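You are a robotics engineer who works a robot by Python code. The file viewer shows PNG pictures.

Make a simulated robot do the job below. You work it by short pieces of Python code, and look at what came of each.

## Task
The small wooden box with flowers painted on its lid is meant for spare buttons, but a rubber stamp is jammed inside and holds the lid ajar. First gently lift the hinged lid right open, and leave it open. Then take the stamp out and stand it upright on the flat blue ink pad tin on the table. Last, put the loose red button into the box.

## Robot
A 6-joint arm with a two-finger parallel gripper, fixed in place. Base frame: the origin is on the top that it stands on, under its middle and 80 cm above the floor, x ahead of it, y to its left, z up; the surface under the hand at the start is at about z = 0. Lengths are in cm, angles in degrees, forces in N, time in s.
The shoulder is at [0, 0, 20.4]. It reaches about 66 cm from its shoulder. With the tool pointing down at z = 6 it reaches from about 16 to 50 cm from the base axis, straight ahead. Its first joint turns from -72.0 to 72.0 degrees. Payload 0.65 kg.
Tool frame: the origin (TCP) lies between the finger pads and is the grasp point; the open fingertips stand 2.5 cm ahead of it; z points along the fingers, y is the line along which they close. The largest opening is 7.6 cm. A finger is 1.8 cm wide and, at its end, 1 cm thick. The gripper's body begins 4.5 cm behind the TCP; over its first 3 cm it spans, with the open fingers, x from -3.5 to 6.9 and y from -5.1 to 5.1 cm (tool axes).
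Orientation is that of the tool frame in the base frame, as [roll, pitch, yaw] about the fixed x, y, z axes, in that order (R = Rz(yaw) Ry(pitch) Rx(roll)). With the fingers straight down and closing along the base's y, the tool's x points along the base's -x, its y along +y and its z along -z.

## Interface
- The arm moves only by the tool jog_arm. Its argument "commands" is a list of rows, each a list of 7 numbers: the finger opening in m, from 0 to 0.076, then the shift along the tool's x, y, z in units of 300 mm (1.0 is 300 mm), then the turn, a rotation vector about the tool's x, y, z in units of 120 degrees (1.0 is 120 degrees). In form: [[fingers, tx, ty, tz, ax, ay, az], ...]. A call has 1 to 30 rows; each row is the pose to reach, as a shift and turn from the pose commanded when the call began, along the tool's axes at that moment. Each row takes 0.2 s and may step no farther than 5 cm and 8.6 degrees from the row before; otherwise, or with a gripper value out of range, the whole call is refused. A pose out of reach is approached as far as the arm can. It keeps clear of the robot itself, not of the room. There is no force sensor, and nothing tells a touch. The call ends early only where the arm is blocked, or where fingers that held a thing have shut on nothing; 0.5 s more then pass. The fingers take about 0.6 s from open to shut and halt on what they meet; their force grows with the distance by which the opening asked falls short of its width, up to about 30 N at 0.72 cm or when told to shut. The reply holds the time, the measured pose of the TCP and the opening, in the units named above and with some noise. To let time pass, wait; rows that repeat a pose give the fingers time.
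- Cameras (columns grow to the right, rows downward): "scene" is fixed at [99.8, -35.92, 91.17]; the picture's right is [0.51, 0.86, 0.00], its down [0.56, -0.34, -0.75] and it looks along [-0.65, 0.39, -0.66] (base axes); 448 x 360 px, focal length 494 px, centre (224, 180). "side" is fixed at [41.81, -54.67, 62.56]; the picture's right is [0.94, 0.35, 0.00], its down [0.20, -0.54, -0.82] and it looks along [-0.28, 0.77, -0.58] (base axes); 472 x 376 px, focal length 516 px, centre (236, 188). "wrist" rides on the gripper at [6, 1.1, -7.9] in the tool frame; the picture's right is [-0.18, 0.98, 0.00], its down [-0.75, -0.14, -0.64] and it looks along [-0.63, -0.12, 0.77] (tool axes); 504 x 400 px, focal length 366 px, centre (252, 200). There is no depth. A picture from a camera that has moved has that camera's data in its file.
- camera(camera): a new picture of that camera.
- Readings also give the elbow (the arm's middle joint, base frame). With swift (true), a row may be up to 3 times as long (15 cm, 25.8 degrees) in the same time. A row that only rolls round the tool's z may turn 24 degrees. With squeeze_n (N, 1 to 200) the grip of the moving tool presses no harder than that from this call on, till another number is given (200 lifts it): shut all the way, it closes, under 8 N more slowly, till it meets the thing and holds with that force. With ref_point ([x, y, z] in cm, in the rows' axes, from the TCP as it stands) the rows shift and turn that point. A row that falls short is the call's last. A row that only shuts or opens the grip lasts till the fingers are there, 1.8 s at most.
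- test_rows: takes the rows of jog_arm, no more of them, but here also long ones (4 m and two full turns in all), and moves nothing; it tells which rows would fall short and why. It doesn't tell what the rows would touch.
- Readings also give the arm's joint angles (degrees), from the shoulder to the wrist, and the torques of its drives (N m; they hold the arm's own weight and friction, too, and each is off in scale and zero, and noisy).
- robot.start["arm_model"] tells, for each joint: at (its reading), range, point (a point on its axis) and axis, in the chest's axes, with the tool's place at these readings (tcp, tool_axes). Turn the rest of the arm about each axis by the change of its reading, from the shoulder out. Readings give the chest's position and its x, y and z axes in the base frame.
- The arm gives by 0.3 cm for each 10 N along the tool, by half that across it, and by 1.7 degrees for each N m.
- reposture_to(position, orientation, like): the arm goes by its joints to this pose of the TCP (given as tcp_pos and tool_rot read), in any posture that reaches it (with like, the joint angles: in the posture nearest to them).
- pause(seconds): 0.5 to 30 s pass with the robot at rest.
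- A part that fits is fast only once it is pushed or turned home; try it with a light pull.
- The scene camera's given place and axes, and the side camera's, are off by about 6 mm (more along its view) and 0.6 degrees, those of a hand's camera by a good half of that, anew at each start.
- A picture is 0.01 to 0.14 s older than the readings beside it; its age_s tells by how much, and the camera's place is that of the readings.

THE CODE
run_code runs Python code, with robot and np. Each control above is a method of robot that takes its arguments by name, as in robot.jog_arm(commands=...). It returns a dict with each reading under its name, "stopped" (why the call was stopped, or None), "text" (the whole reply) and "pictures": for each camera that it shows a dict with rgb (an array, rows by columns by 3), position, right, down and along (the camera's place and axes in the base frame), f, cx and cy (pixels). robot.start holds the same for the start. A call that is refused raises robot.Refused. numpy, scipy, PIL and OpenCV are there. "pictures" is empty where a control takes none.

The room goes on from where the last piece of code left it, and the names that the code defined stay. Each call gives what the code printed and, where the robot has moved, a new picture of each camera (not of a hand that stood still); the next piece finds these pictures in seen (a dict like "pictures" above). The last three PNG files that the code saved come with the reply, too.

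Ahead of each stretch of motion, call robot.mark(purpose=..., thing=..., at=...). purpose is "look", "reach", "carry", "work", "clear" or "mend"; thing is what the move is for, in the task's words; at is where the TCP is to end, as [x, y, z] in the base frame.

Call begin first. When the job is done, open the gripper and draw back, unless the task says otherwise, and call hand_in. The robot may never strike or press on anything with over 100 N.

Request:
begin()

```text
The code runs in /workdir/runs/start0.
time: 0.0
tcp_pos: [19.59, -10.04, 35.11]
tool_rot: [179.9, 0.0, -180.0]
grip_width: 7.61
joint angles: [27.2, -12.1, 0.0, 53.9, 0.0, 90.0, -27.2]
joint torques: [0.22, -2.31, -0.49, -3.67, -0.03, 0.03, 0.01]
elbow: [-3.75, 1.8, 39.81]
chest position: [0.03, -0.03, 20.32]
chest axes: [[1.0, -0.0002, 0.0], [0.0002, 1.0, 0.0], [0.0, 0.0, 1.0]]
at 0 s; pictures: scene, wrist, side
```

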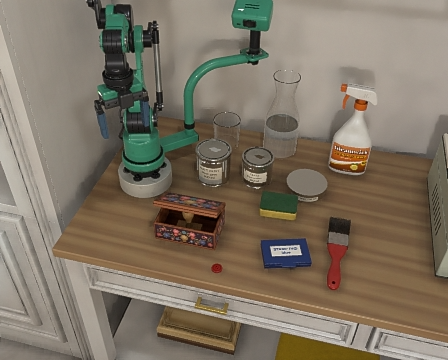

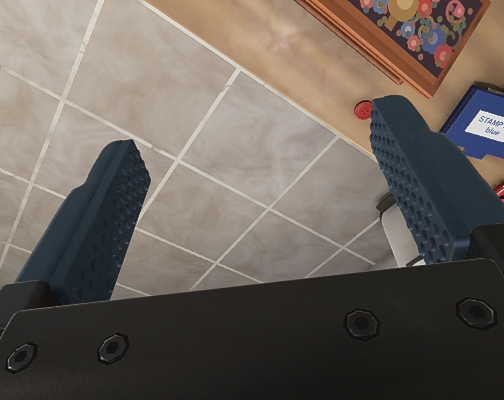

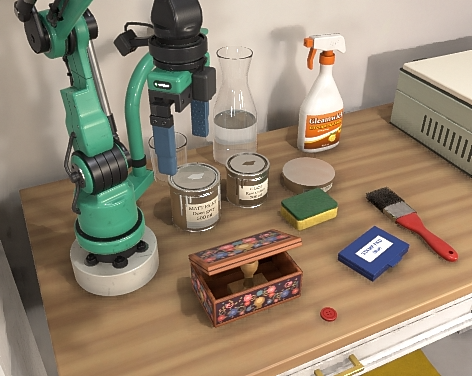

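```python
from PIL import Image
import json
print(robot.start.keys())
print(robot.start['arm_model'])
for k,p in robot.start['pictures'].items():
    print(k,{a:b for a,b in p.items() if a!='rgb'})
def crop(p,box,s,name):
    im=Image.fromarray(np.asarray(p['rgb']).astype(np.uint8)).crop(box)
    im=im.resize((im.width*s,im.height*s),Image.BICUBIC); im.save(name)
P0=robot.start['pictures']
crop(P0['side'],(170,210,350,340),6,'a.png')
crop(P0['scene'],(140,180,320,290),6,'b.png')
crop(P0['wrist'],(250,0,504,200),4,'c.png')
```

```text
dict_keys(['stopped', 'text', 'time', 'tcp_pos', 'tool_rot', 'grip_width', 'joint angles', 'joint torques', 'elbow', 'chest position', 'chest axes', 'pictures', 'arm_model'])
{'at': [27.17, -12.13, 0.0, 53.89, 0.01, 89.97, -27.16], 'range': [[-69.0, 69.0], [-52.0, 84.0], [0.0, 0.0], [28.0, 167.0], [-164.0, 164.0], [-115.0, 115.0], [-172.0, 172.0]], 'point': [[0.0, 0.0, -10.4], [0.0, 0.0, 0.0], [-1.12, 0.58, 5.87], [-3.74, 1.92, 19.55], [10.64, -5.46, 31.34], [19.53, -10.02, 31.34], [19.54, -10.03, 25.44]], 'axis': [[0.0, 0.0, -1.0], [0.0, 0.0, 0.0], [0.0, 0.0, 0.0], [0.0, 0.0, 0.0], [0.8897, -0.4566, 0.0], [0.4566, 0.8897, 0.0001], [0.0006, -0.0001, -1.0]], 'slides': [False, False, False, False, False, False, False], 'tcp': [19.54, -10.03, 14.74], 'tool_axes': [[-1.0, 0.0001, -0.0006], [0.0001, 1.0, -0.0001], [0.0006, -0.0001, -1.0]]}
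scene {'position': array([ 99.8 , -35.92,  91.17]), 'right': array([0.5147, 0.8574, 0.    ]), 'down': array([ 0.5649, -0.3391, -0.7523]), 'along': array([-0.645 ,  0.3872, -0.6588]), 'f': 494.5, 'cx': 224.0, 'cy': 180.0, 'age_s': 0.068}
wrist {'position': array([13.49, -8.89, 43.07]), 'right': array([1.855e-01, 9.826e-01, 6.000e-04]), 'down': array([ 0.7516, -0.1422,  0.644 ]), 'along': array([ 0.633, -0.119, -0.765]), 'f': 365.6, 'cx': 252.0, 'cy': 200.0, 'age_s': 0.091}
side {'position': array([ 41.81, -54.67,  62.56]), 'right': array([0.9385, 0.3454, 0.    ]), 'down': array([ 0.1998, -0.5429, -0.8157]), 'along': array([-0.2817,  0.7655, -0.5785]), 'f': 516.5, 'cx': 236.0, 'cy': 188.0, 'age_s': 0.098}
at 0 s; pictures: a.png, b.png, c.png
```

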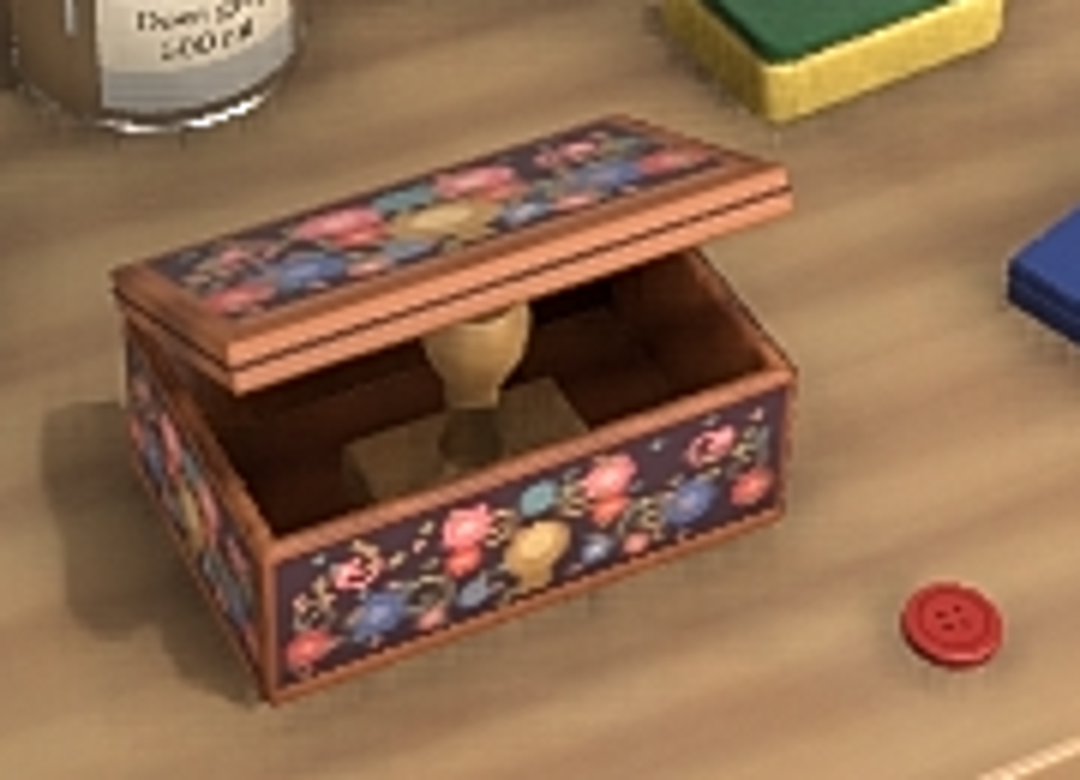

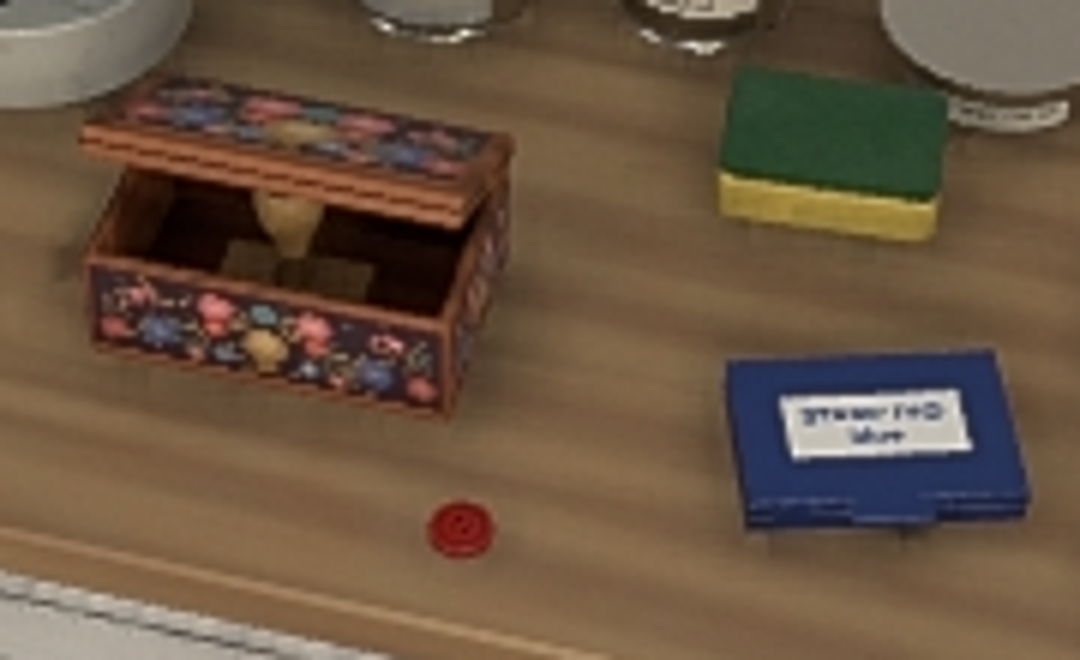

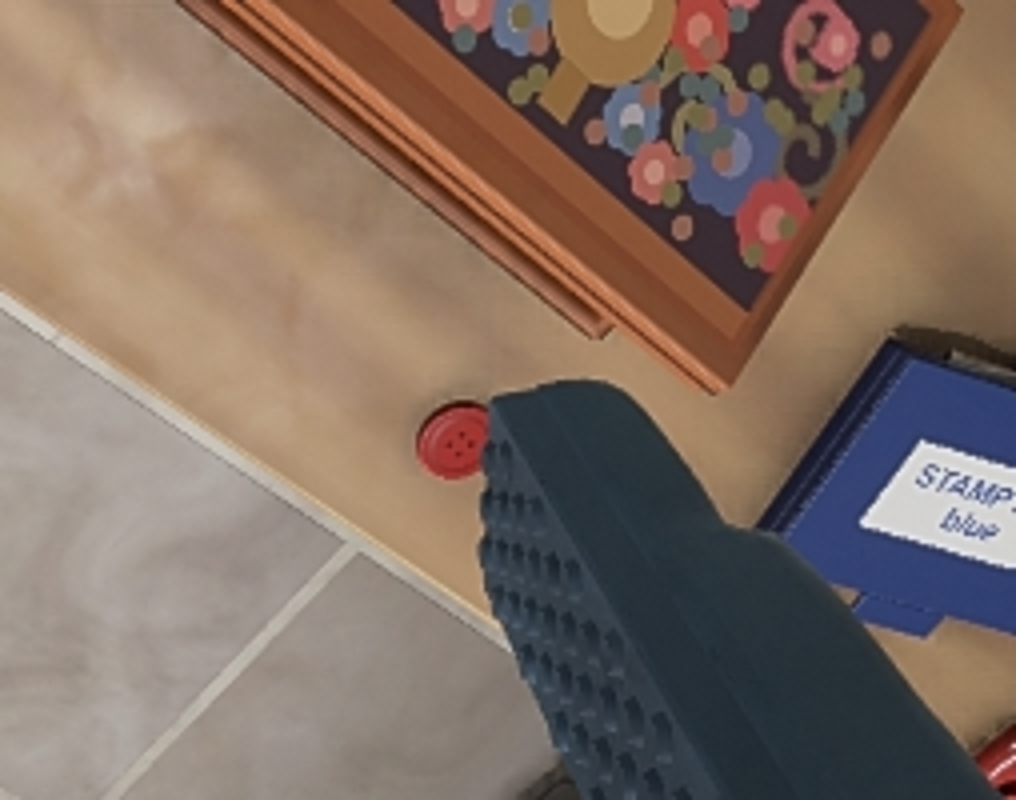

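```python
def ray(p,u,v):
    d=p['along']+p['right']*(u-p['cx'])/p['f']+p['down']*(v-p['cy'])/p['f']
    return np.array(p['position'],float),d/np.linalg.norm(d)
def tri(rs):
    A=np.zeros((3,3));b=np.zeros(3)
    for o,d in rs:
        M=np.eye(3)-np.outer(d,d);A+=M;b+=M@o
    x=np.linalg.solve(A,b)
    return x,[round(float(np.linalg.norm(np.cross(x-o,d))),2) for o,d in rs]
def onz(r,z):
    o,d=r;return o+d*(z-o[2])/d[2]
def proj(p,X):
    d=np.asarray(X,float)-p['position'];z=d@p['along']
    return np.stack([p['cx']+p['f']*(d@p['right'])/z,p['cy']+p['f']*(d@p['down'])/z],-1)
S=lambda u,v:ray(P0['side'],170+u/6,210+v/6)
C=lambda u,v:ray(P0['scene'],140+u/6,180+v/6)
W=lambda u,v:ray(P0['wrist'],250+u/4,v/4)
np.set_printoptions(precision=2,suppress=True)
pts={'FLt':[S(273,552),C(86,257)],'FRt':[S(797,372),C(450,322)],'FRt3':[S(797,372),C(450,322),W(600,338)],'FLb':[S(273,703),C(96,347)],'FRb':[S(783,517),C(447,417)],
'LFLt':[S(229,347),C(82,128)],'LFLb':[S(236,394),C(82,152)],'LFRt':[S(785,165),C(464,198)],'LFRt3':[S(785,165),C(464,198),W(730,385)],'LFRb':[S(793,210),C(462,230)],
'LRLt':[S(112,272),C(146,75)],'LRRt':[S(620,113),C(513,135)],'LRRt3':[S(620,113),C(513,135),W(962,10)],'btn':[S(952,622),C(461,528)],'btn3':[S(952,622),C(461,528),W(458,441)],
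'neck':[S(472,405),C(291,255)],'stampRL':[S(341,448),C(231,240)],'stampRR':[S(548,377),C(376,265)]}
for k,r in pts.items(): print(k,*tri(r))
for k in ['FLb','FRb','btn']: print(k,[onz(r,0) for r in pts[k]])
crop(P0['side'],(130,120,430,340),4,'a.png')
crop(P0['scene'],(90,0,350,240),4,'b.png')
```

```text
FLt [21.61 -8.16  6.61] [0.09, 0.09]
FRt [31.7   2.53  6.18] [0.03, 0.03]
FRt3 [31.5   3.08  5.82] [0.15, 0.4, 0.46]
FLb [21.48 -8.21  1.23] [0.06, 0.06]
FRb [31.8   2.29  0.99] [0.12, 0.12]
LFLt [20.23 -7.16 11.98] [0.07, 0.07]
LFLb [20.44 -7.38 10.86] [0.01, 0.01]
LFRt [30.69  3.83 11.61] [0.17, 0.17]
LFRt3 [30.52  4.29 11.36] [0.04, 0.42, 0.39]
LFRb [31.08  3.52 10.45] [0.21, 0.21]
LRLt [14.76 -2.11  8.12] [0.12, 0.12]
LRRt [24.84  9.53  7.22] [0.11, 0.11]
LRRt3 [24.68  9.99  7.03] [0.07, 0.4, 0.46]
btn [36.84  0.04  1.09] [0.26, 0.26]
btn3 [36.65  0.64  0.62] [0.1, 0.59, 0.5]
neck [23.98 -0.37  4.82] [0.2, 0.2]
stampRL [20.77 -1.56  3.37] [0.12, 0.12]
stampRR [25.    2.91  3.25] [0.11, 0.11]
FLb [array([21.03, -7.22,  0.  ]), array([20.48, -7.89,  0.  ])]
FRb [array([31.57,  3.35, -0.  ]), array([31.17,  2.61,  0.  ])]
btn [array([36.6 ,  1.32,  0.  ]), array([36.32,  0.24,  0.  ])]
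at 0 s; pictures: a.png, b.png
```

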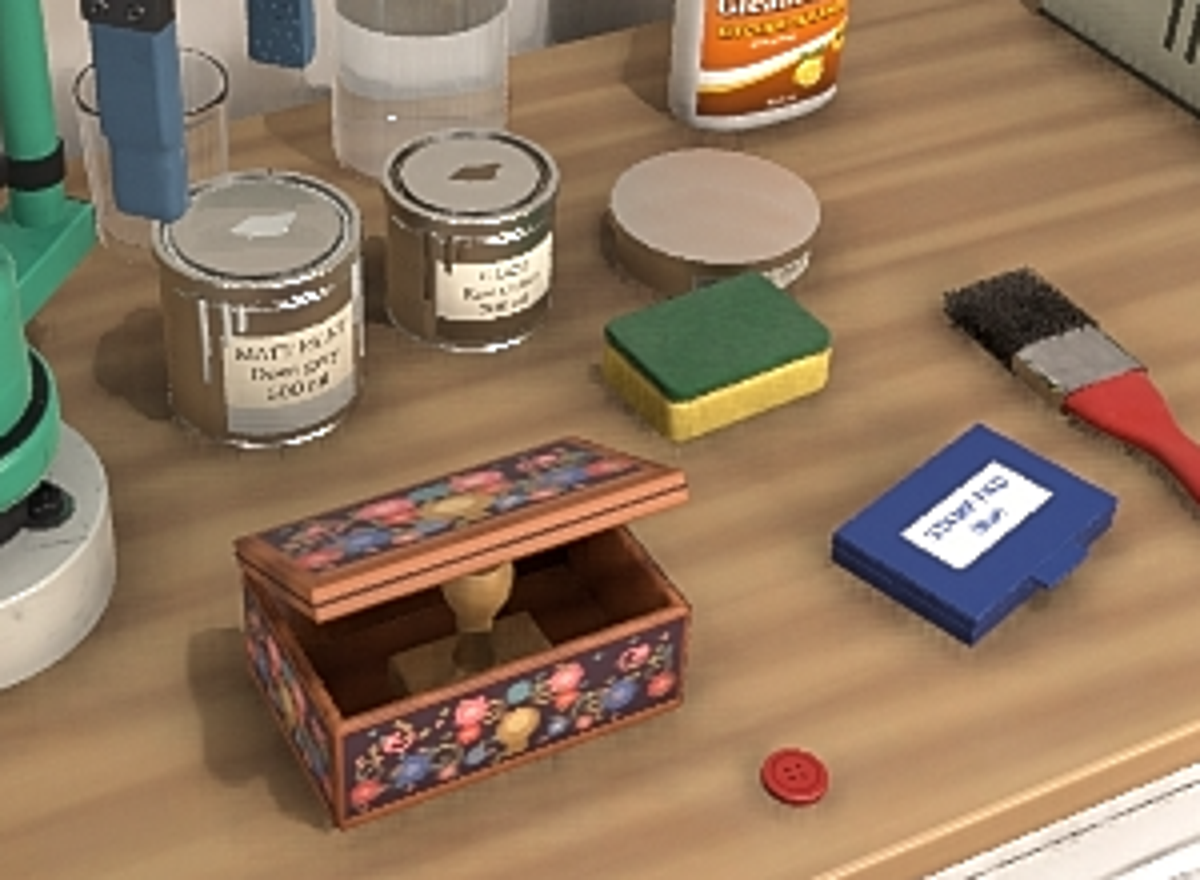

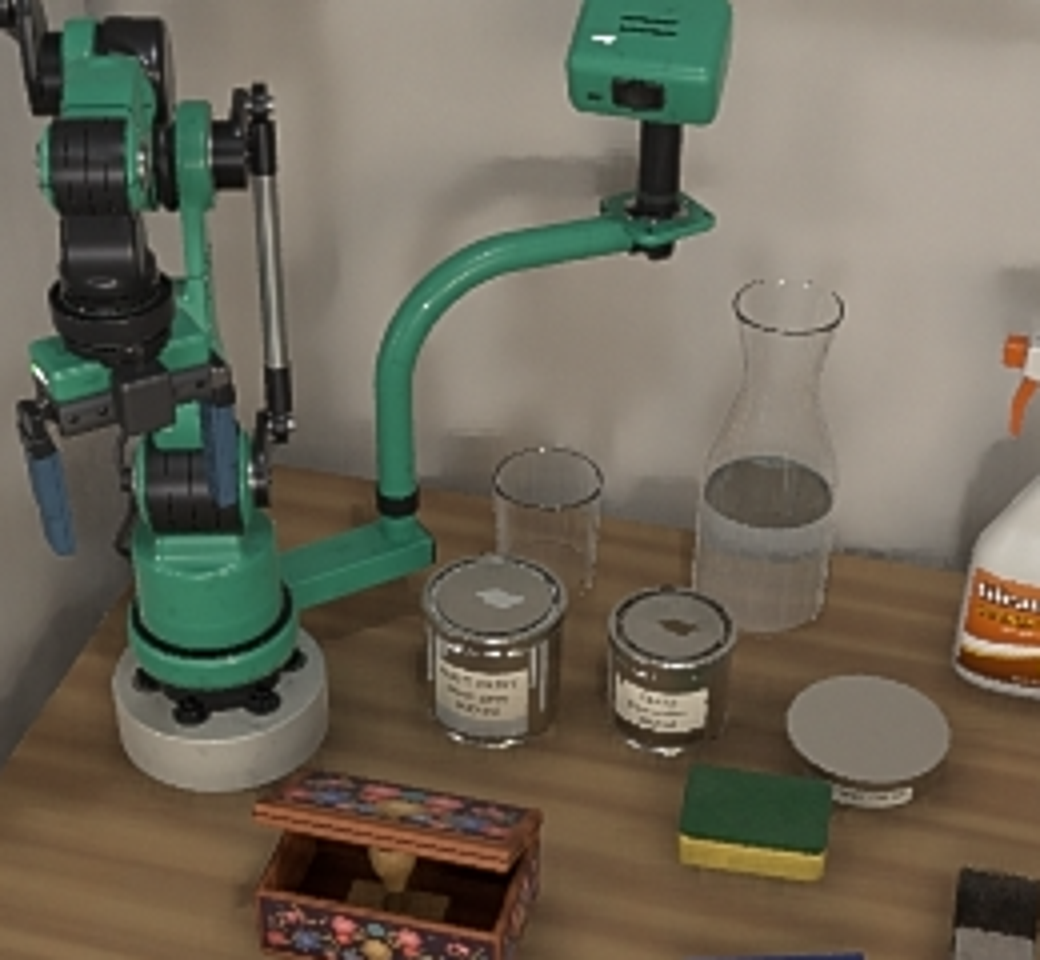

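```python
def avg(cam,n=8):
    ps=[robot.camera(camera=cam)['pictures'][cam] for _ in range(n)]
    p=dict(ps[-1]);p['rgb']=np.mean([q['rgb'].astype(float) for q in ps],0)
    for k in ['position','right','down','along']: p[k]=np.mean([q[k] for q in ps],0)
    return p
A0={c:avg(c) for c in ['scene','side','wrist']}
from PIL import ImageDraw
def cropg(p,box,s,name,gamma=1.0,step=10,marks=None,lines=None):
    a=(np.clip(np.asarray(p['rgb'],float)/255,0,1)**gamma*255).astype(np.uint8)
    im=Image.fromarray(a).crop(box)
    im=im.resize((im.width*s,im.height*s),Image.LANCZOS)
    d=ImageDraw.Draw(im)
    for x in range((box[0]//step+1)*step,box[2],step):
        d.line([((x-box[0])*s,0),((x-box[0])*s,6)],fill='yellow');d.text(((x-box[0])*s+2,6),str(x),fill='yellow')
    for y in range((box[1]//step+1)*step,box[3],step):
        d.line([(0,(y-box[1])*s),(6,(y-box[1])*s)],fill='yellow');d.text((8,(y-box[1])*s-4),str(y),fill='yellow')
    for m in (marks if marks is not None else []):
        x,y=(m[0]-box[0])*s,(m[1]-box[1])*s
        d.ellipse([x-2,y-2,x+2,y+2],outline='cyan')
    for l in (lines or []):
        d.line([((m[0]-box[0])*s,(m[1]-box[1])*s) for m in l],fill='lime')
    im.save(name)
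cropg(A0['side'],(130,50,240,190),7,'a.png',0.8)
cropg(A0['scene'],(80,70,170,150),10,'b.png',0.7)
cropg(A0['side'],(55,200,175,310),8,'c.png',0.8)
print(A0['wrist']['position'])
```

```text
[13.49 -8.89 43.07]
at 0 s; pictures: a.png, b.png, c.png
```

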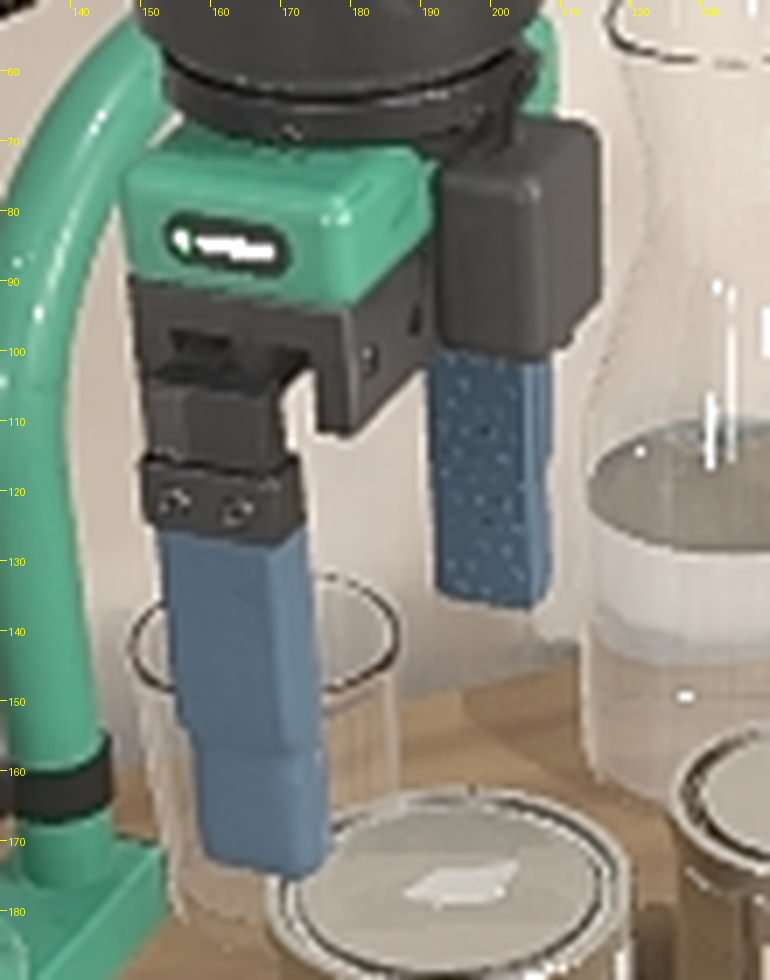

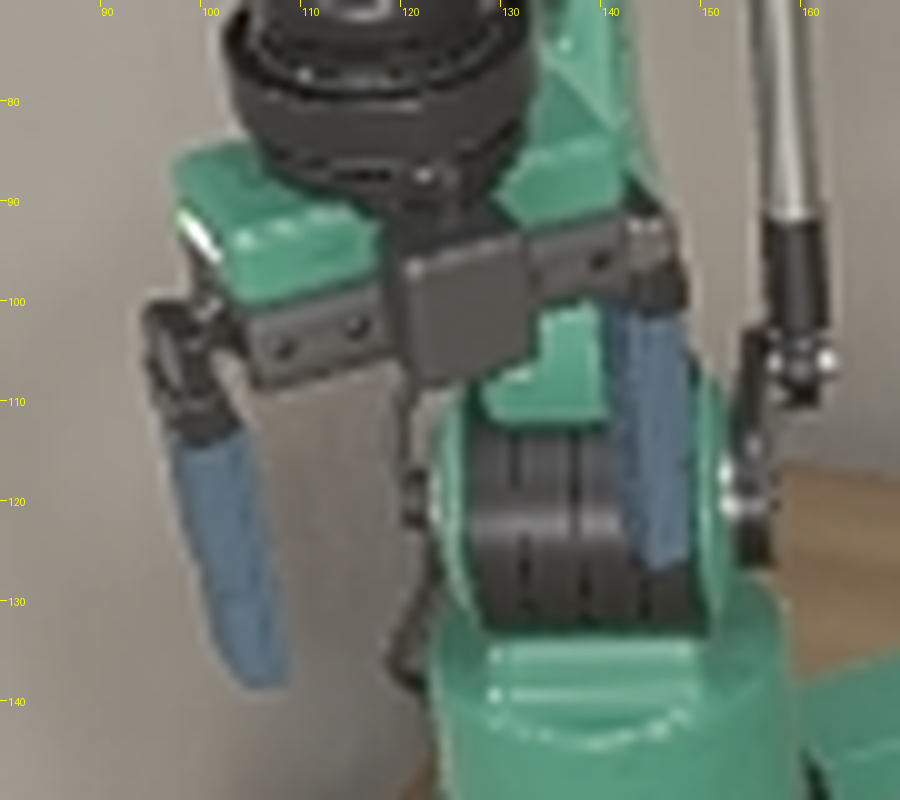

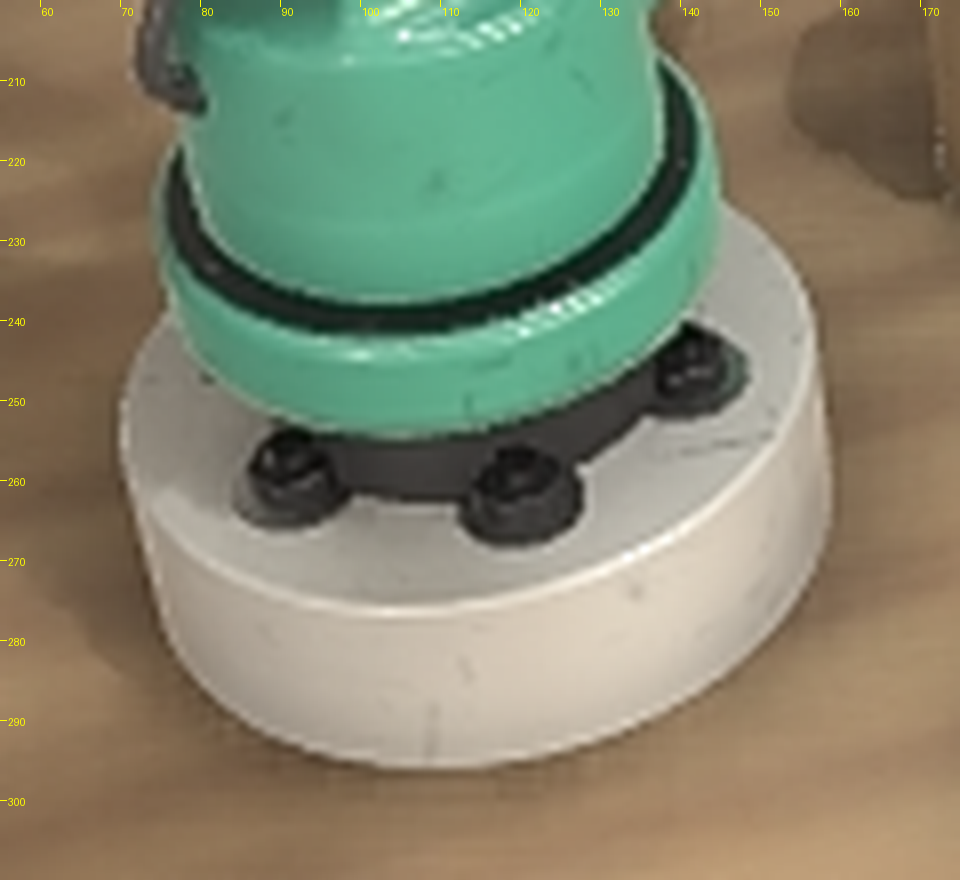

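```python
from scipy.spatial.transform import Rotation as Rot
def Rm(rpy): return Rot.from_euler('xyz',rpy,degrees=True).as_matrix()
T0=np.array(robot.start['tcp_pos']);R0=Rm(robot.start['tool_rot'])
def finger_lines(T,R,g):
    L=[]
    for s in (1,-1):
        q=[[-.9,s*g/2,2.5],[.9,s*g/2,2.5],[.9,s*(g/2+1),2.5],[-.9,s*(g/2+1),2.5],[-.9,s*g/2,2.5],[-.9,s*g/2,-2.5],[.9,s*g/2,-2.5],[.9,s*g/2,2.5]]
        L.append(T+np.array(q)@R.T)
    return L
FL=finger_lines(T0,R0,7.6)
cropg(A0['side'],(130,50,240,190),7,'a.png',0.8,lines=[proj(A0['side'],l) for l in FL])
th=np.linspace(0,2*np.pi,60)
circ=lambda r,z:np.c_[r*np.cos(th),r*np.sin(th),z+0*th]
cropg(A0['scene'],(80,90,190,205),9,'b.png',0.7,lines=[proj(A0['scene'],l) for l in FL+[circ(7.2,0)]])
cropg(A0['wrist'],(0,0,504,400),2,'c.png',0.7,step=50,lines=[proj(A0['wrist'],l) for l in FL])
```

```text
at 0 s; pictures: a.png, b.png, c.png
```

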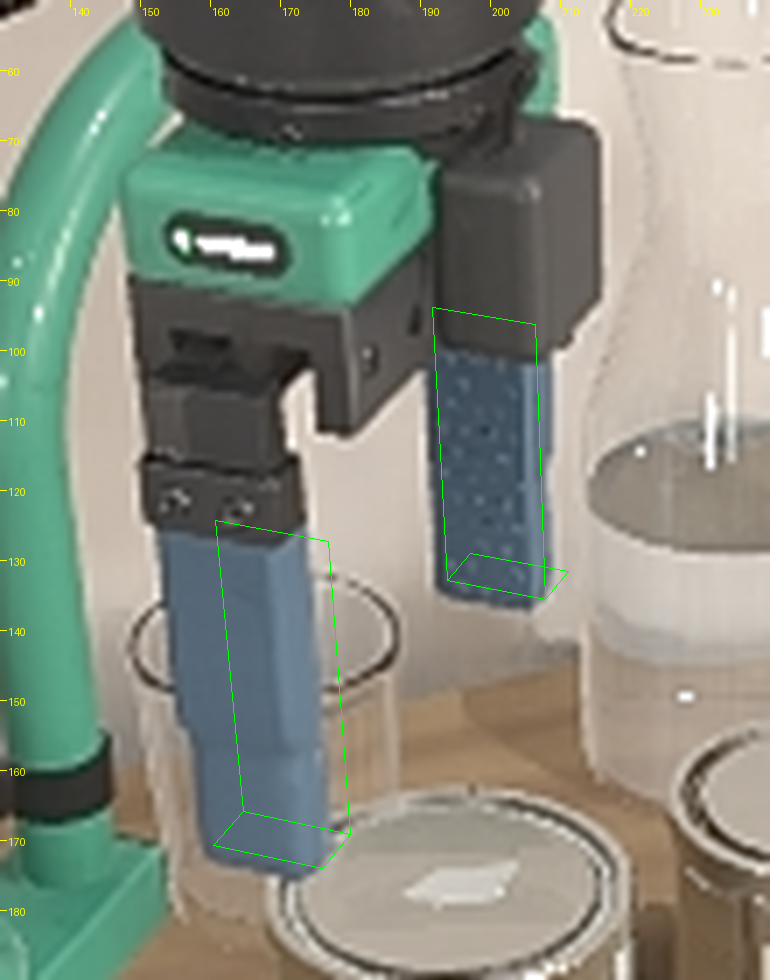

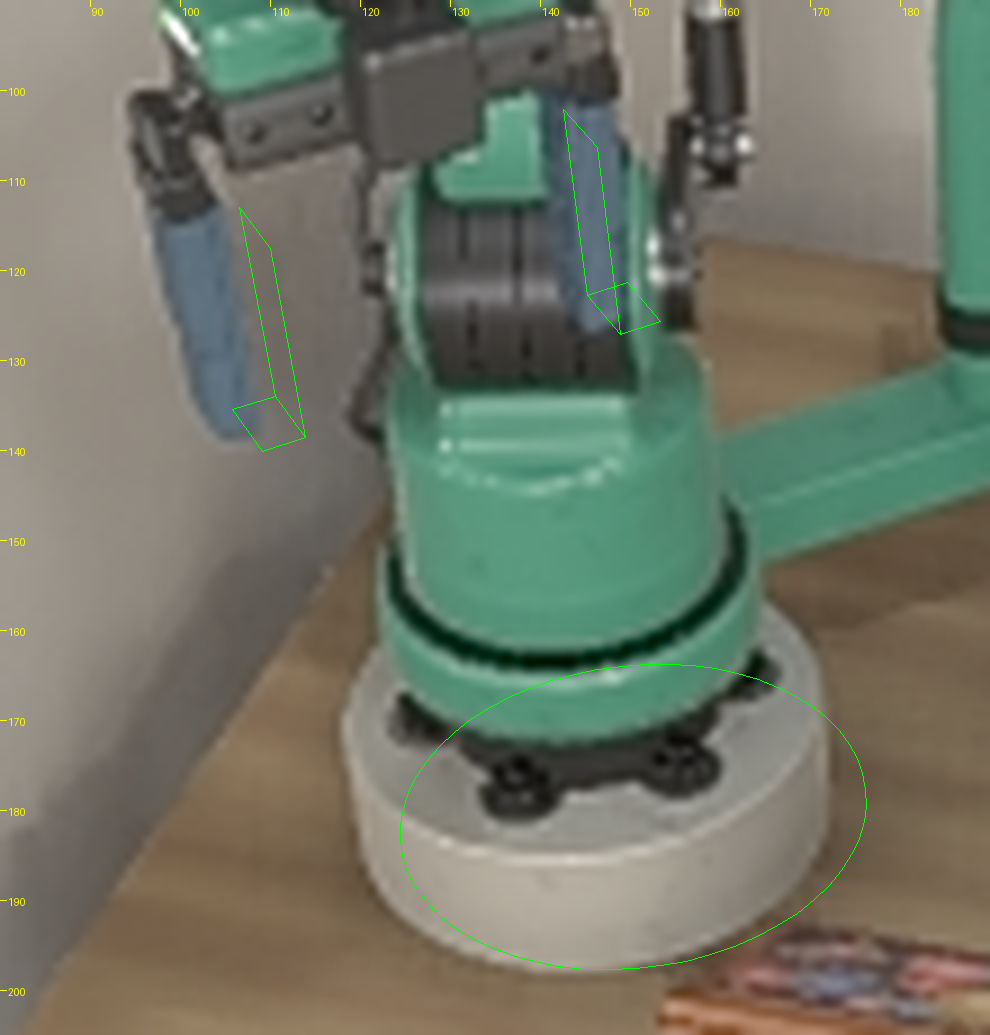

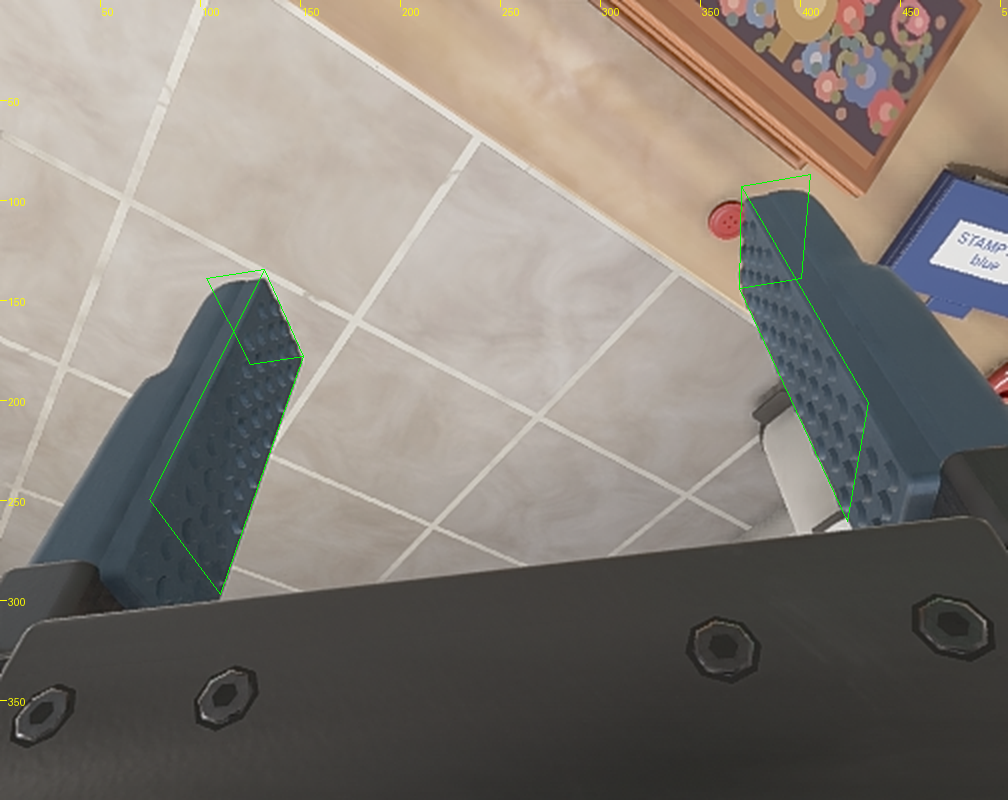

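```python
cropg(A0['side'],(180,220,310,335),9,'a.png',0.7)
cropg(A0['scene'],(145,185,235,255),12,'b.png',0.6)
cropg(A0['wrist'],(280,0,504,170),5,'c.png',0.8)
```

```text
at 0 s; pictures: a.png, b.png, c.png
```

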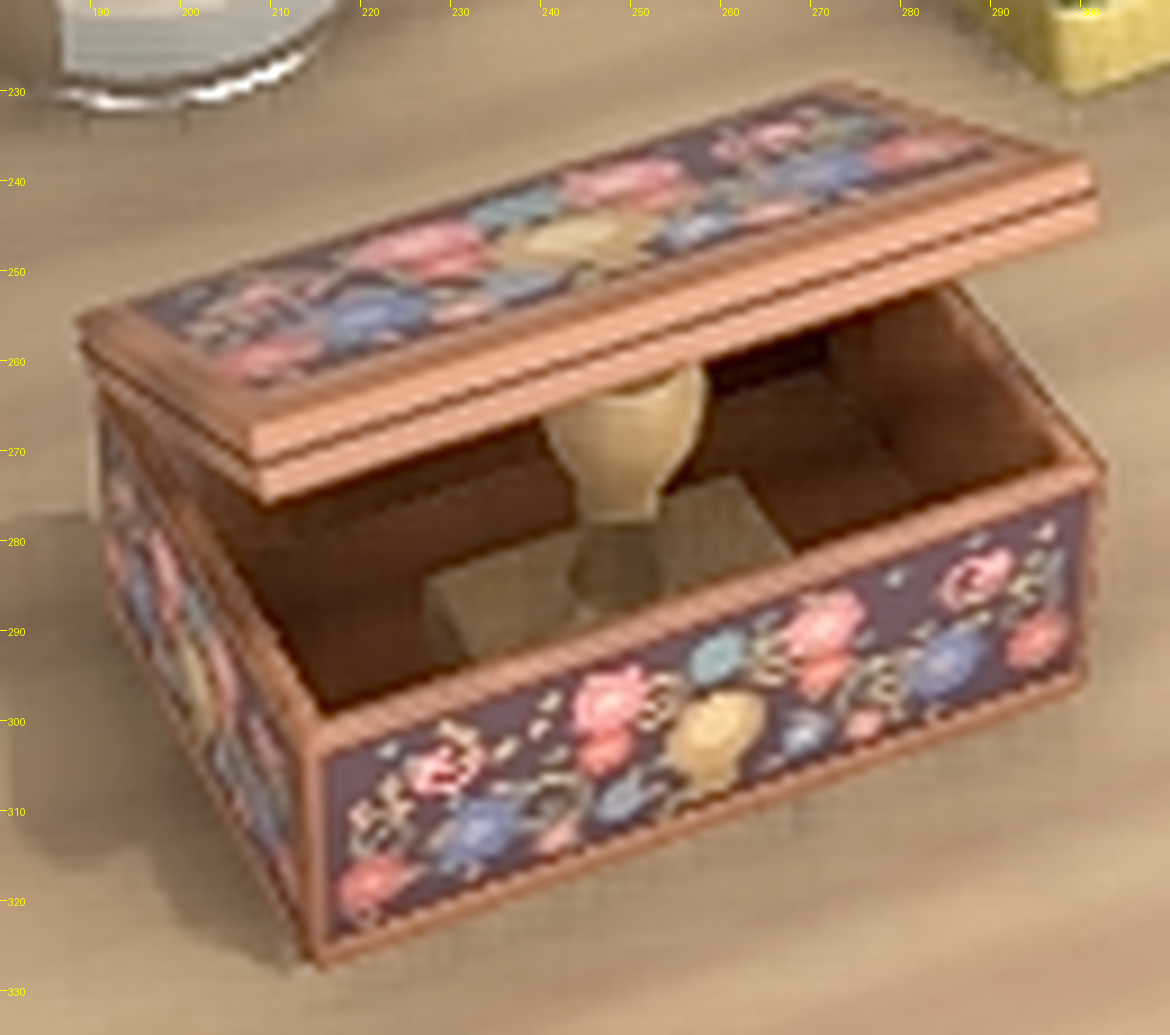

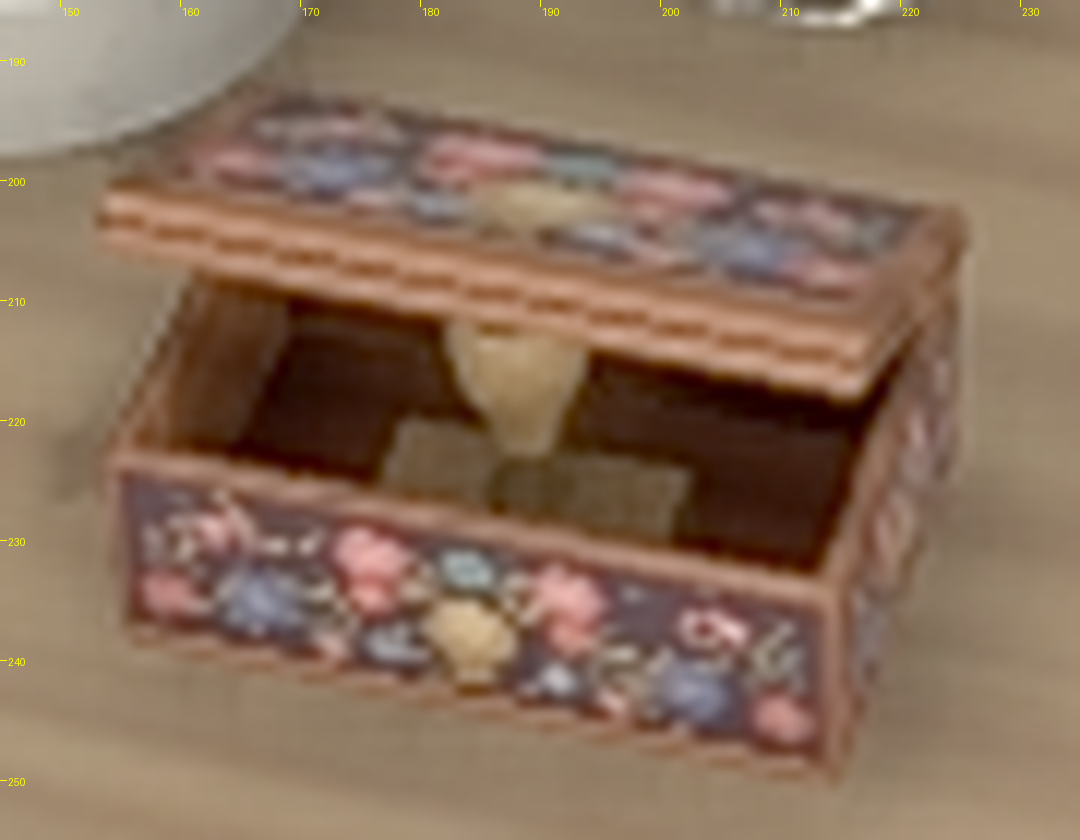

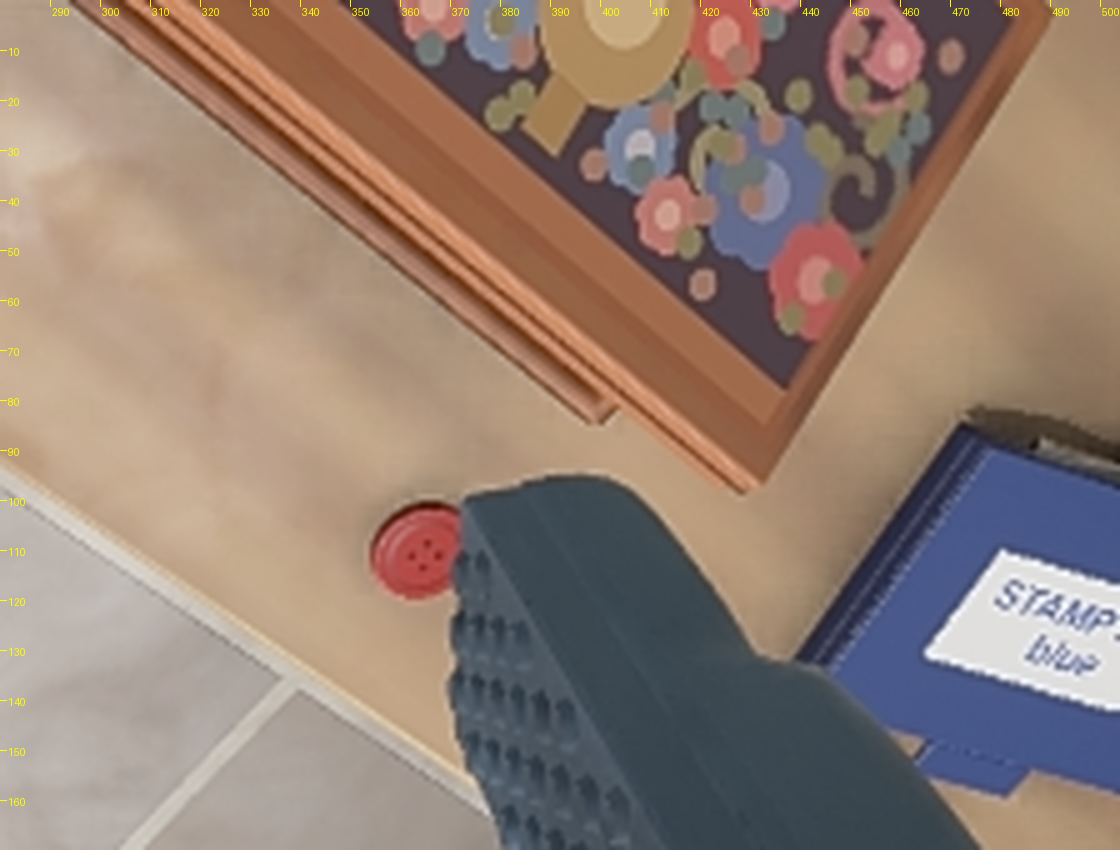

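```python
from scipy.optimize import least_squares
def adj(p,c):
    # c: rot (deg, camera axes) + shift (camera axes)
    M=np.stack([p['right'],p['down'],p['along']],1)
    U,_,Vt=np.linalg.svd(M);M=U@Vt
    M2=M@Rot.from_rotvec(np.radians(c[:3])).as_matrix()
    q=dict(p);q['right'],q['down'],q['along']=M2.T;q['position']=p['position']+M@c[3:6]
    return q
sd=lambda u,v:(180+u/9,220+v/9); sc=lambda u,v:(145+u/12,185+v/12); wr=lambda u,v:(280+u/5,v/5)
names=['ox','oy','yaw','L','D','H','ang','t','ov','bx','by','rp','hp']
x0=dict(ox=19.5,oy=4,yaw=46,L=15,D=8.8,H=5.4,ang=27,t=1.2,ov=0.8,bx=36.5,by=1,rp=7.2,hp=4)
def bframe(m):
    y=np.radians(m['yaw']);u=np.array([np.cos(y),np.sin(y),0]);n=np.array([np.sin(y),-np.cos(y),0])
    return np.array([m['ox'],m['oy'],0]),u,n
Z=np.array([0,0,1.])
def bp(m,a,b,z):
    o,u,n=bframe(m);return o+a*u+b*n+z*Z
def lp(m,a,r,h,ang=None):
    an=np.radians(m['ang'] if ang is None else ang)
    return bp(m,a,r*np.cos(an)-h*np.sin(an),m['H']+r*np.sin(an)+h*np.cos(an))
def mp(m,k,ang=None):
    if k=='btn': return np.array([m['bx'],m['by'],0.4])
    if k[0]=='L':
        return lp(m,m['L']/2*(1 if k[2]=='R' else -1),(m['D']+m['ov']) if k[1]=='F' else 0,m['t'] if k[3]=='t' else 0,ang)
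    return bp(m,m['L']/2*(1 if k[1]=='R' else -1),m['D'] if k[0]=='F' else 0,m['H'] if k[2]=='t' else 0)
OBS=[]
for k,uv in dict(FLt=(313,740),FRt=(1106,470),FLb=(320,968),FRb=(1083,682),RLt=(97,385),RLb=(103,590),LFLt=(250,428),LFLb=(265,503),LFRt=(1088,160),LFRb=(1100,226),LRLt=(76,320),LRRt=(840,78)).items(): OBS.append(('side',A0['side'],k,sd(*uv),1.2 if k[0]=='R' else .5))
for k,uv in dict(FLt=(108,460),FRt=(840,598),FLb=(130,638),FRb=(836,780),RRb=(958,460),LFLt=(104,195),LFLb=(102,243),LFRt=(868,338),LFRb=(862,400),LRLt=(238,88),LRRt=(965,210)).items(): OBS.append(('scene',A0['scene'],k,sc(*uv),1.2 if k[0]=='R' else .5))
for k,uv in dict(FRt=(598,426),LFRt=(760,487),LRRt=(1050,12),btn=(426,554)).items(): OBS.append(('wrist',A0['wrist'],k,wr(*uv),.7))
OBS+= [('side',A0['side'],'btn',(170+952/6,210+619/6),.5),('scene',A0['scene'],'btn',(140+461/6,180+526/6),.5)]
tipL=T0+R0@[0,4.3,2.5];tipR=T0+R0@[0,-4.3,2.5]
OBS+=[('side',A0['side'],tipL,proj(A0['side'],tipL)+[-1.8,1.8],.6),('side',A0['side'],tipR,proj(A0['side'],tipR)+[-2.2,1.9],.6),
('scene',A0['scene'],tipL,proj(A0['scene'],tipL)+[-3.9,0.2],.6),('scene',A0['scene'],tipR,proj(A0['scene'],tipR)+[-4.8,-0.5],.6)]
for t_ in (tipL,tipR): OBS.append(('wrist',A0['wrist'],t_,proj(A0['wrist'],t_)+[0,1],2.))
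CIR=[('side',0,[(55+u/8,200+v/8) for u,v in [(190,675),(260,728),(350,760),(440,768),(540,756),(660,708),(760,635),(815,560)]]),
('side',1,[(55+u/8,200+v/8) for u,v in [(150,510),(230,575),(310,603),(400,612),(520,597),(640,550),(740,490),(800,410)]]),
('scene',0,[(80+u/9,90+v/9) for u,v in [(385,895),(440,940),(510,965),(580,970),(670,955),(750,912),(805,850)]])]
CI={'scene':0,'side':1,'wrist':2}
def unpack(x):
    return dict(zip(names,x[18:18+len(names)])),{k:x[6*i:6*i+6] for k,i in CI.items()}
def res(x):
    m,c=unpack(x);r=[]
    for k in c:
        s=0.55 if k=='wrist' else 1
        r+=list(c[k]/(s*np.array([.45,.45,.45,.45,.45,.8])))
    for cam,p,k,uv,s in OBS:
        X=mp(m,k) if isinstance(k,str) else (k(m) if callable(k) else k)
        r+=list((proj(adj(p,c[cam]),X)-uv)/s)
    for cam,top,uvs in CIR:
        q=adj(A0[cam],c[cam])
        for uv in uvs:
            X=onz(ray(q,*uv),m['hp']*top);r.append((np.hypot(*X[:2])-m['rp'])/0.12)
    return np.array(r)
def solve():
    global M,CAL,sol
    sol=least_squares(res,np.r_[np.zeros(18),[x0[k] for k in names]],loss='soft_l1',f_scale=1.5)
    M,CAL=unpack(sol.x)
    sdv=np.sqrt(np.diag(np.linalg.pinv(sol.jac.T@sol.jac)))
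    print({k:(round(float(v),2),round(float(s),2)) for (k,v),s in zip(M.items(),sdv[18:])});print(CAL);print('rms',np.sqrt(np.mean(sol.fun**2)))
solve()
for i,o in enumerate(OBS): print(o[0],o[2],sol.fun[18+2*i:20+2*i]*o[4])
```

```text
{'ox': (19.76, 0.1), 'oy': (5.06, 0.1), 'yaw': (44.83, 0.28), 'L': (15.2, 0.07), 'D': (9.38, 0.08), 'H': (5.43, 0.08), 'ang': (28.96, 0.38), 't': (1.22, 0.06), 'ov': (0.24, 0.09), 'bx': (36.78, 0.13), 'by': (1.33, 0.14), 'rp': (7.11, 0.09), 'hp': (4.36, 0.08)}
{'scene': array([-0.05,  0.56, -0.43, -0.15, -0.27,  0.49]), 'side': array([ 0.2 ,  0.26,  0.37, -0.04,  0.03, -0.06]), 'wrist': array([ 0.14,  0.12, -0.07, -0.02, -0.  , -0.06])}
rms 0.7856807429764356
side FLt [-1.12  0.69]
side FRt [ 0.35 -0.68]
side FLb [-0.92 -0.02]
side FRb [0.48 0.01]
side RLt [-0.14 -0.17]
side RLb [0.94 1.15]
side LFLt [0.49 0.07]
side LFLb [ 0.66 -0.19]
side LFRt [-0.24 -0.03]
side LFRb [-0.06  0.24]
side LRLt [ 0.52 -0.18]
side LRRt [-0.25  0.62]
scene FLt [-0.49 -0.51]
scene FRt [ 0.13 -0.01]
scene FLb [-0.51  0.02]
scene FRb [0.46 0.16]
scene RRb [-0.27 -0.52]
scene LFLt [ 0.15 -0.13]
scene LFLb [-0.19  0.85]
scene LFRt [-0.45 -0.28]
scene LFRb [-0.62 -0.38]
scene LRLt [ 2.07 -0.18]
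scene LRRt [0.07 0.33]
wrist FRt [0.21 0.41]
wrist LFRt [ 0.2  -0.26]
wrist LRRt [ 0.03 -0.26]
wrist btn [-0.4  -0.03]
side btn [ 0.07 -0.08]
scene btn [ 0.19 -0.23]
side [19.59 -5.74 32.62] [-0.53  0.01]
side [ 19.59 -14.34  32.6 ] [0.16 0.05]
scene [19.59 -5.74 32.62] [-0.26 -0.18]
scene [ 19.59 -14.34  32.6 ] [0.22 0.31]
wrist [19.59 -5.74 32.62] [-0.87  0.63]
wrist [ 19.59 -14.34  32.6 ] [ 0.46 -0.04]
at 0 s; pictures: none, as the robot has not moved
```

```python
names+=['so','ro'];x0.update(so=0.1,ro=0.0)
def mp(m,k,ang=None):
    if k=='btn': return np.array([m['bx'],m['by'],0.4])
    if k[0]=='L':
        return lp(m,(m['L']/2+m['so'])*(1 if k[2]=='R' else -1),(m['D']+m['ov']) if k[1]=='F' else -m['ro'],m['t'] if k[3]=='t' else 0,ang)
    return bp(m,m['L']/2*(1 if k[1]=='R' else -1),m['D'] if k[0]=='F' else 0,m['H'] if k[2]=='t' else 0)
solve()
o,u,n=bframe(M)
def tobox(X):
    o,u,n=bframe(M);d=np.asarray(X)-o;return np.array([d@u,d@n,d[2]])
qs=adj(A0['side'],CAL['side']);qc=adj(A0['scene'],CAL['scene'])
for k,a,b in [('neck',(617,505),(527,447)),('knob',(624,385),(518,335)),('RL',(422,583),(402,413)),('RR',(737,475),(695,466))]:
    X,e=tri([ray(qs,*sd(*a)),ray(qc,*sc(*b))]);print(k,X,tobox(X),e)
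for k,a,b in [('can1',(259,226),(494,599)),('can2',(471,173),(673,627))]:
    X,e=tri([ray(qs,130+a[0]/4,120+a[1]/4),ray(qc,90+b[0]/4,b[1]/4)]);print(k,X,tobox(X),e)
for k,a,b in [('pad',(977,514),(876,425)),('p1',(832,534),(724,357)),('p2',(979,422),(993,348)),('p3',(1116,498),(1030,487)),('p4',(972,620),(746,498))]:
    X,e=tri([ray(qs,130+a[0]/4,120+a[1]/4),ray(qc,140+b[0]/6,180+b[1]/6)]);print(k,X,e)
```

```text
{'ox': (19.62, 0.14), 'oy': (5.19, 0.14), 'yaw': (45.08, 0.28), 'L': (15.0, 0.08), 'D': (9.58, 0.16), 'H': (5.43, 0.08), 'ang': (28.51, 0.42), 't': (1.17, 0.06), 'ov': (0.18, 0.09), 'bx': (36.8, 0.13), 'by': (1.38, 0.14), 'rp': (7.11, 0.09), 'hp': (4.36, 0.08), 'so': (0.17, 0.04), 'ro': (-0.22, 0.2)}
{'scene': array([-0.02,  0.55, -0.51, -0.11, -0.24,  0.42]), 'side': array([ 0.26,  0.25,  0.31, -0.02,  0.1 , -0.12]), 'wrist': array([ 0.17,  0.13,  0.03, -0.02,  0.01, -0.07])}
rms 0.6318984098689494
neck [23.71  1.16  4.02] [0.03 5.74 4.02] [0.15, 0.15]
knob [23.81  0.99  7.23] [-0.01  5.93  7.23] [0.03, 0.03]
RL [20.44 -0.14  2.49] [-3.19  4.35  2.49] [0.06, 0.06]
RR [24.89  4.32  2.53] [3.1  4.35 2.53] [0.08, 0.08]
can1 [ 7.62 17.39  9.18] [  0.16 -17.11   9.18] [0.11, 0.11]
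can2 [14.63 27.35  7.62] [ 12.17 -19.18   7.62] [0.12, 0.12]
pad [41.5  17.57  1.51] [0.06, 0.06]
p1 [35.67 14.25  1.56] [0.08, 0.08]
p2 [40.72 23.99  1.62] [0.02, 0.02]
p3 [47.14 20.77  1.54] [0.01, 0.01]
p4 [42.12 10.88  1.63] [0.06, 0.06]
at 0 s; pictures: none, as the robot has not moved
```

```python
from scipy.spatial.transform import Slerp
rs=[robot.camera(camera='scene') for _ in range(8)]
CT=np.mean([r['tcp_pos'] for r in rs],0);CR=Rot.from_euler('xyz',[r['tool_rot'] for r in rs],degrees=True).mean().as_matrix();CG=7.6
print(CT,np.std([r['tcp_pos'] for r in rs],0),Rot.from_matrix(CR).as_euler('xyz',degrees=True))
def rows_of(poses):
    return [[float(np.clip(g/100,0,.076))]+[float(v) for v in CR.T@(T-CT)/30]+[float(v) for v in Rot.from_matrix(CR.T@R).as_rotvec(degrees=True)/120] for T,R,g in poses]
def steps(poses):
    P=[(CT,CR,CG)]+list(poses)
    return np.array([[np.linalg.norm(b[0]-a[0]),np.degrees(Rot.from_matrix(a[1].T@b[1]).magnitude())] for a,b in zip(P,P[1:])])
def go(poses,**kw):
    global CT,CR,CG,last
    last=robot.jog_arm(commands=rows_of(poses),**kw)
    CT,CR,CG=poses[-1]
    print(last['text']);print('stopped',last['stopped'],'err',np.array(last['tcp_pos'])-CT,Rot.from_matrix(CR.T@Rm(last['tool_rot'])).as_rotvec(degrees=True))
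    return last
ease=lambda s:s*s*(3-2*s)
def bez(ctrl,R1,g1,N,rspan=(0,1),gspan=(0,1),start=None):
    T0_,R0_,g0_=start or (CT,CR,CG)
    P=np.array([T0_]+list(ctrl),float);sl=Slerp([0,1],Rot.from_matrix([R0_,R1]));out=[]
    def at(s):
        Q=P.copy()
        while len(Q)>1: Q=Q[:-1]*(1-s)+Q[1:]*s
        return Q[0]
    ss=np.linspace(0,1,200);pp=np.array([at(s) for s in ss]);al=np.r_[0,np.cumsum(np.linalg.norm(np.diff(pp,axis=0),axis=1)+1e-9)];al/=al[-1]
    f=lambda t,sp:ease(np.clip((t-sp[0])/(sp[1]-sp[0]),0,1))
    for i in range(1,N+1):
        t=i/N
        out.append((at(np.interp(ease(t),al,ss)),sl(f(t,rspan)).as_matrix(),g0_+(g1-g0_)*f(t,gspan)))
    return out
def lidpose(ang,r,g,a=3.2,h=0.6):
    o,u,n=bframe(M);an=np.radians(ang)
    z=-(np.cos(an)*n+np.sin(an)*Z);x=-u
    return (lp(M,a,r,h,ang),np.stack([x,np.cross(z,x),z],1),g)
pre=lidpose(28.5,14.5,3.0)
print(pre)
path1=bez([CT+[10,0,-3],lidpose(28.5,22,3)[0],pre[0]],pre[1],3.0,15)
print(steps(path1).max(0)); print(np.array([p[0] for p in path1]))
t=robot.test_rows(commands=rows_of(path1+[lidpose(a,10,2) for a in [28.5,40,50,60,70,80,90,100,110,120,130]]))
print(t['text'])
```

```text
Traceback (most recent call last):
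  File "code8", line 4, in <module>
    CT=np.mean([r['tcp_pos'] for r in rs],0);CR=Rot.from_euler('xyz',[r['tool_rot'] for r in rs],degrees=True).mean().as_matrix();CG=7.6
                ~^^^^^^^^^^^
KeyError: 'tcp_pos'
at 0 s; pictures: none, as the robot has not moved
```

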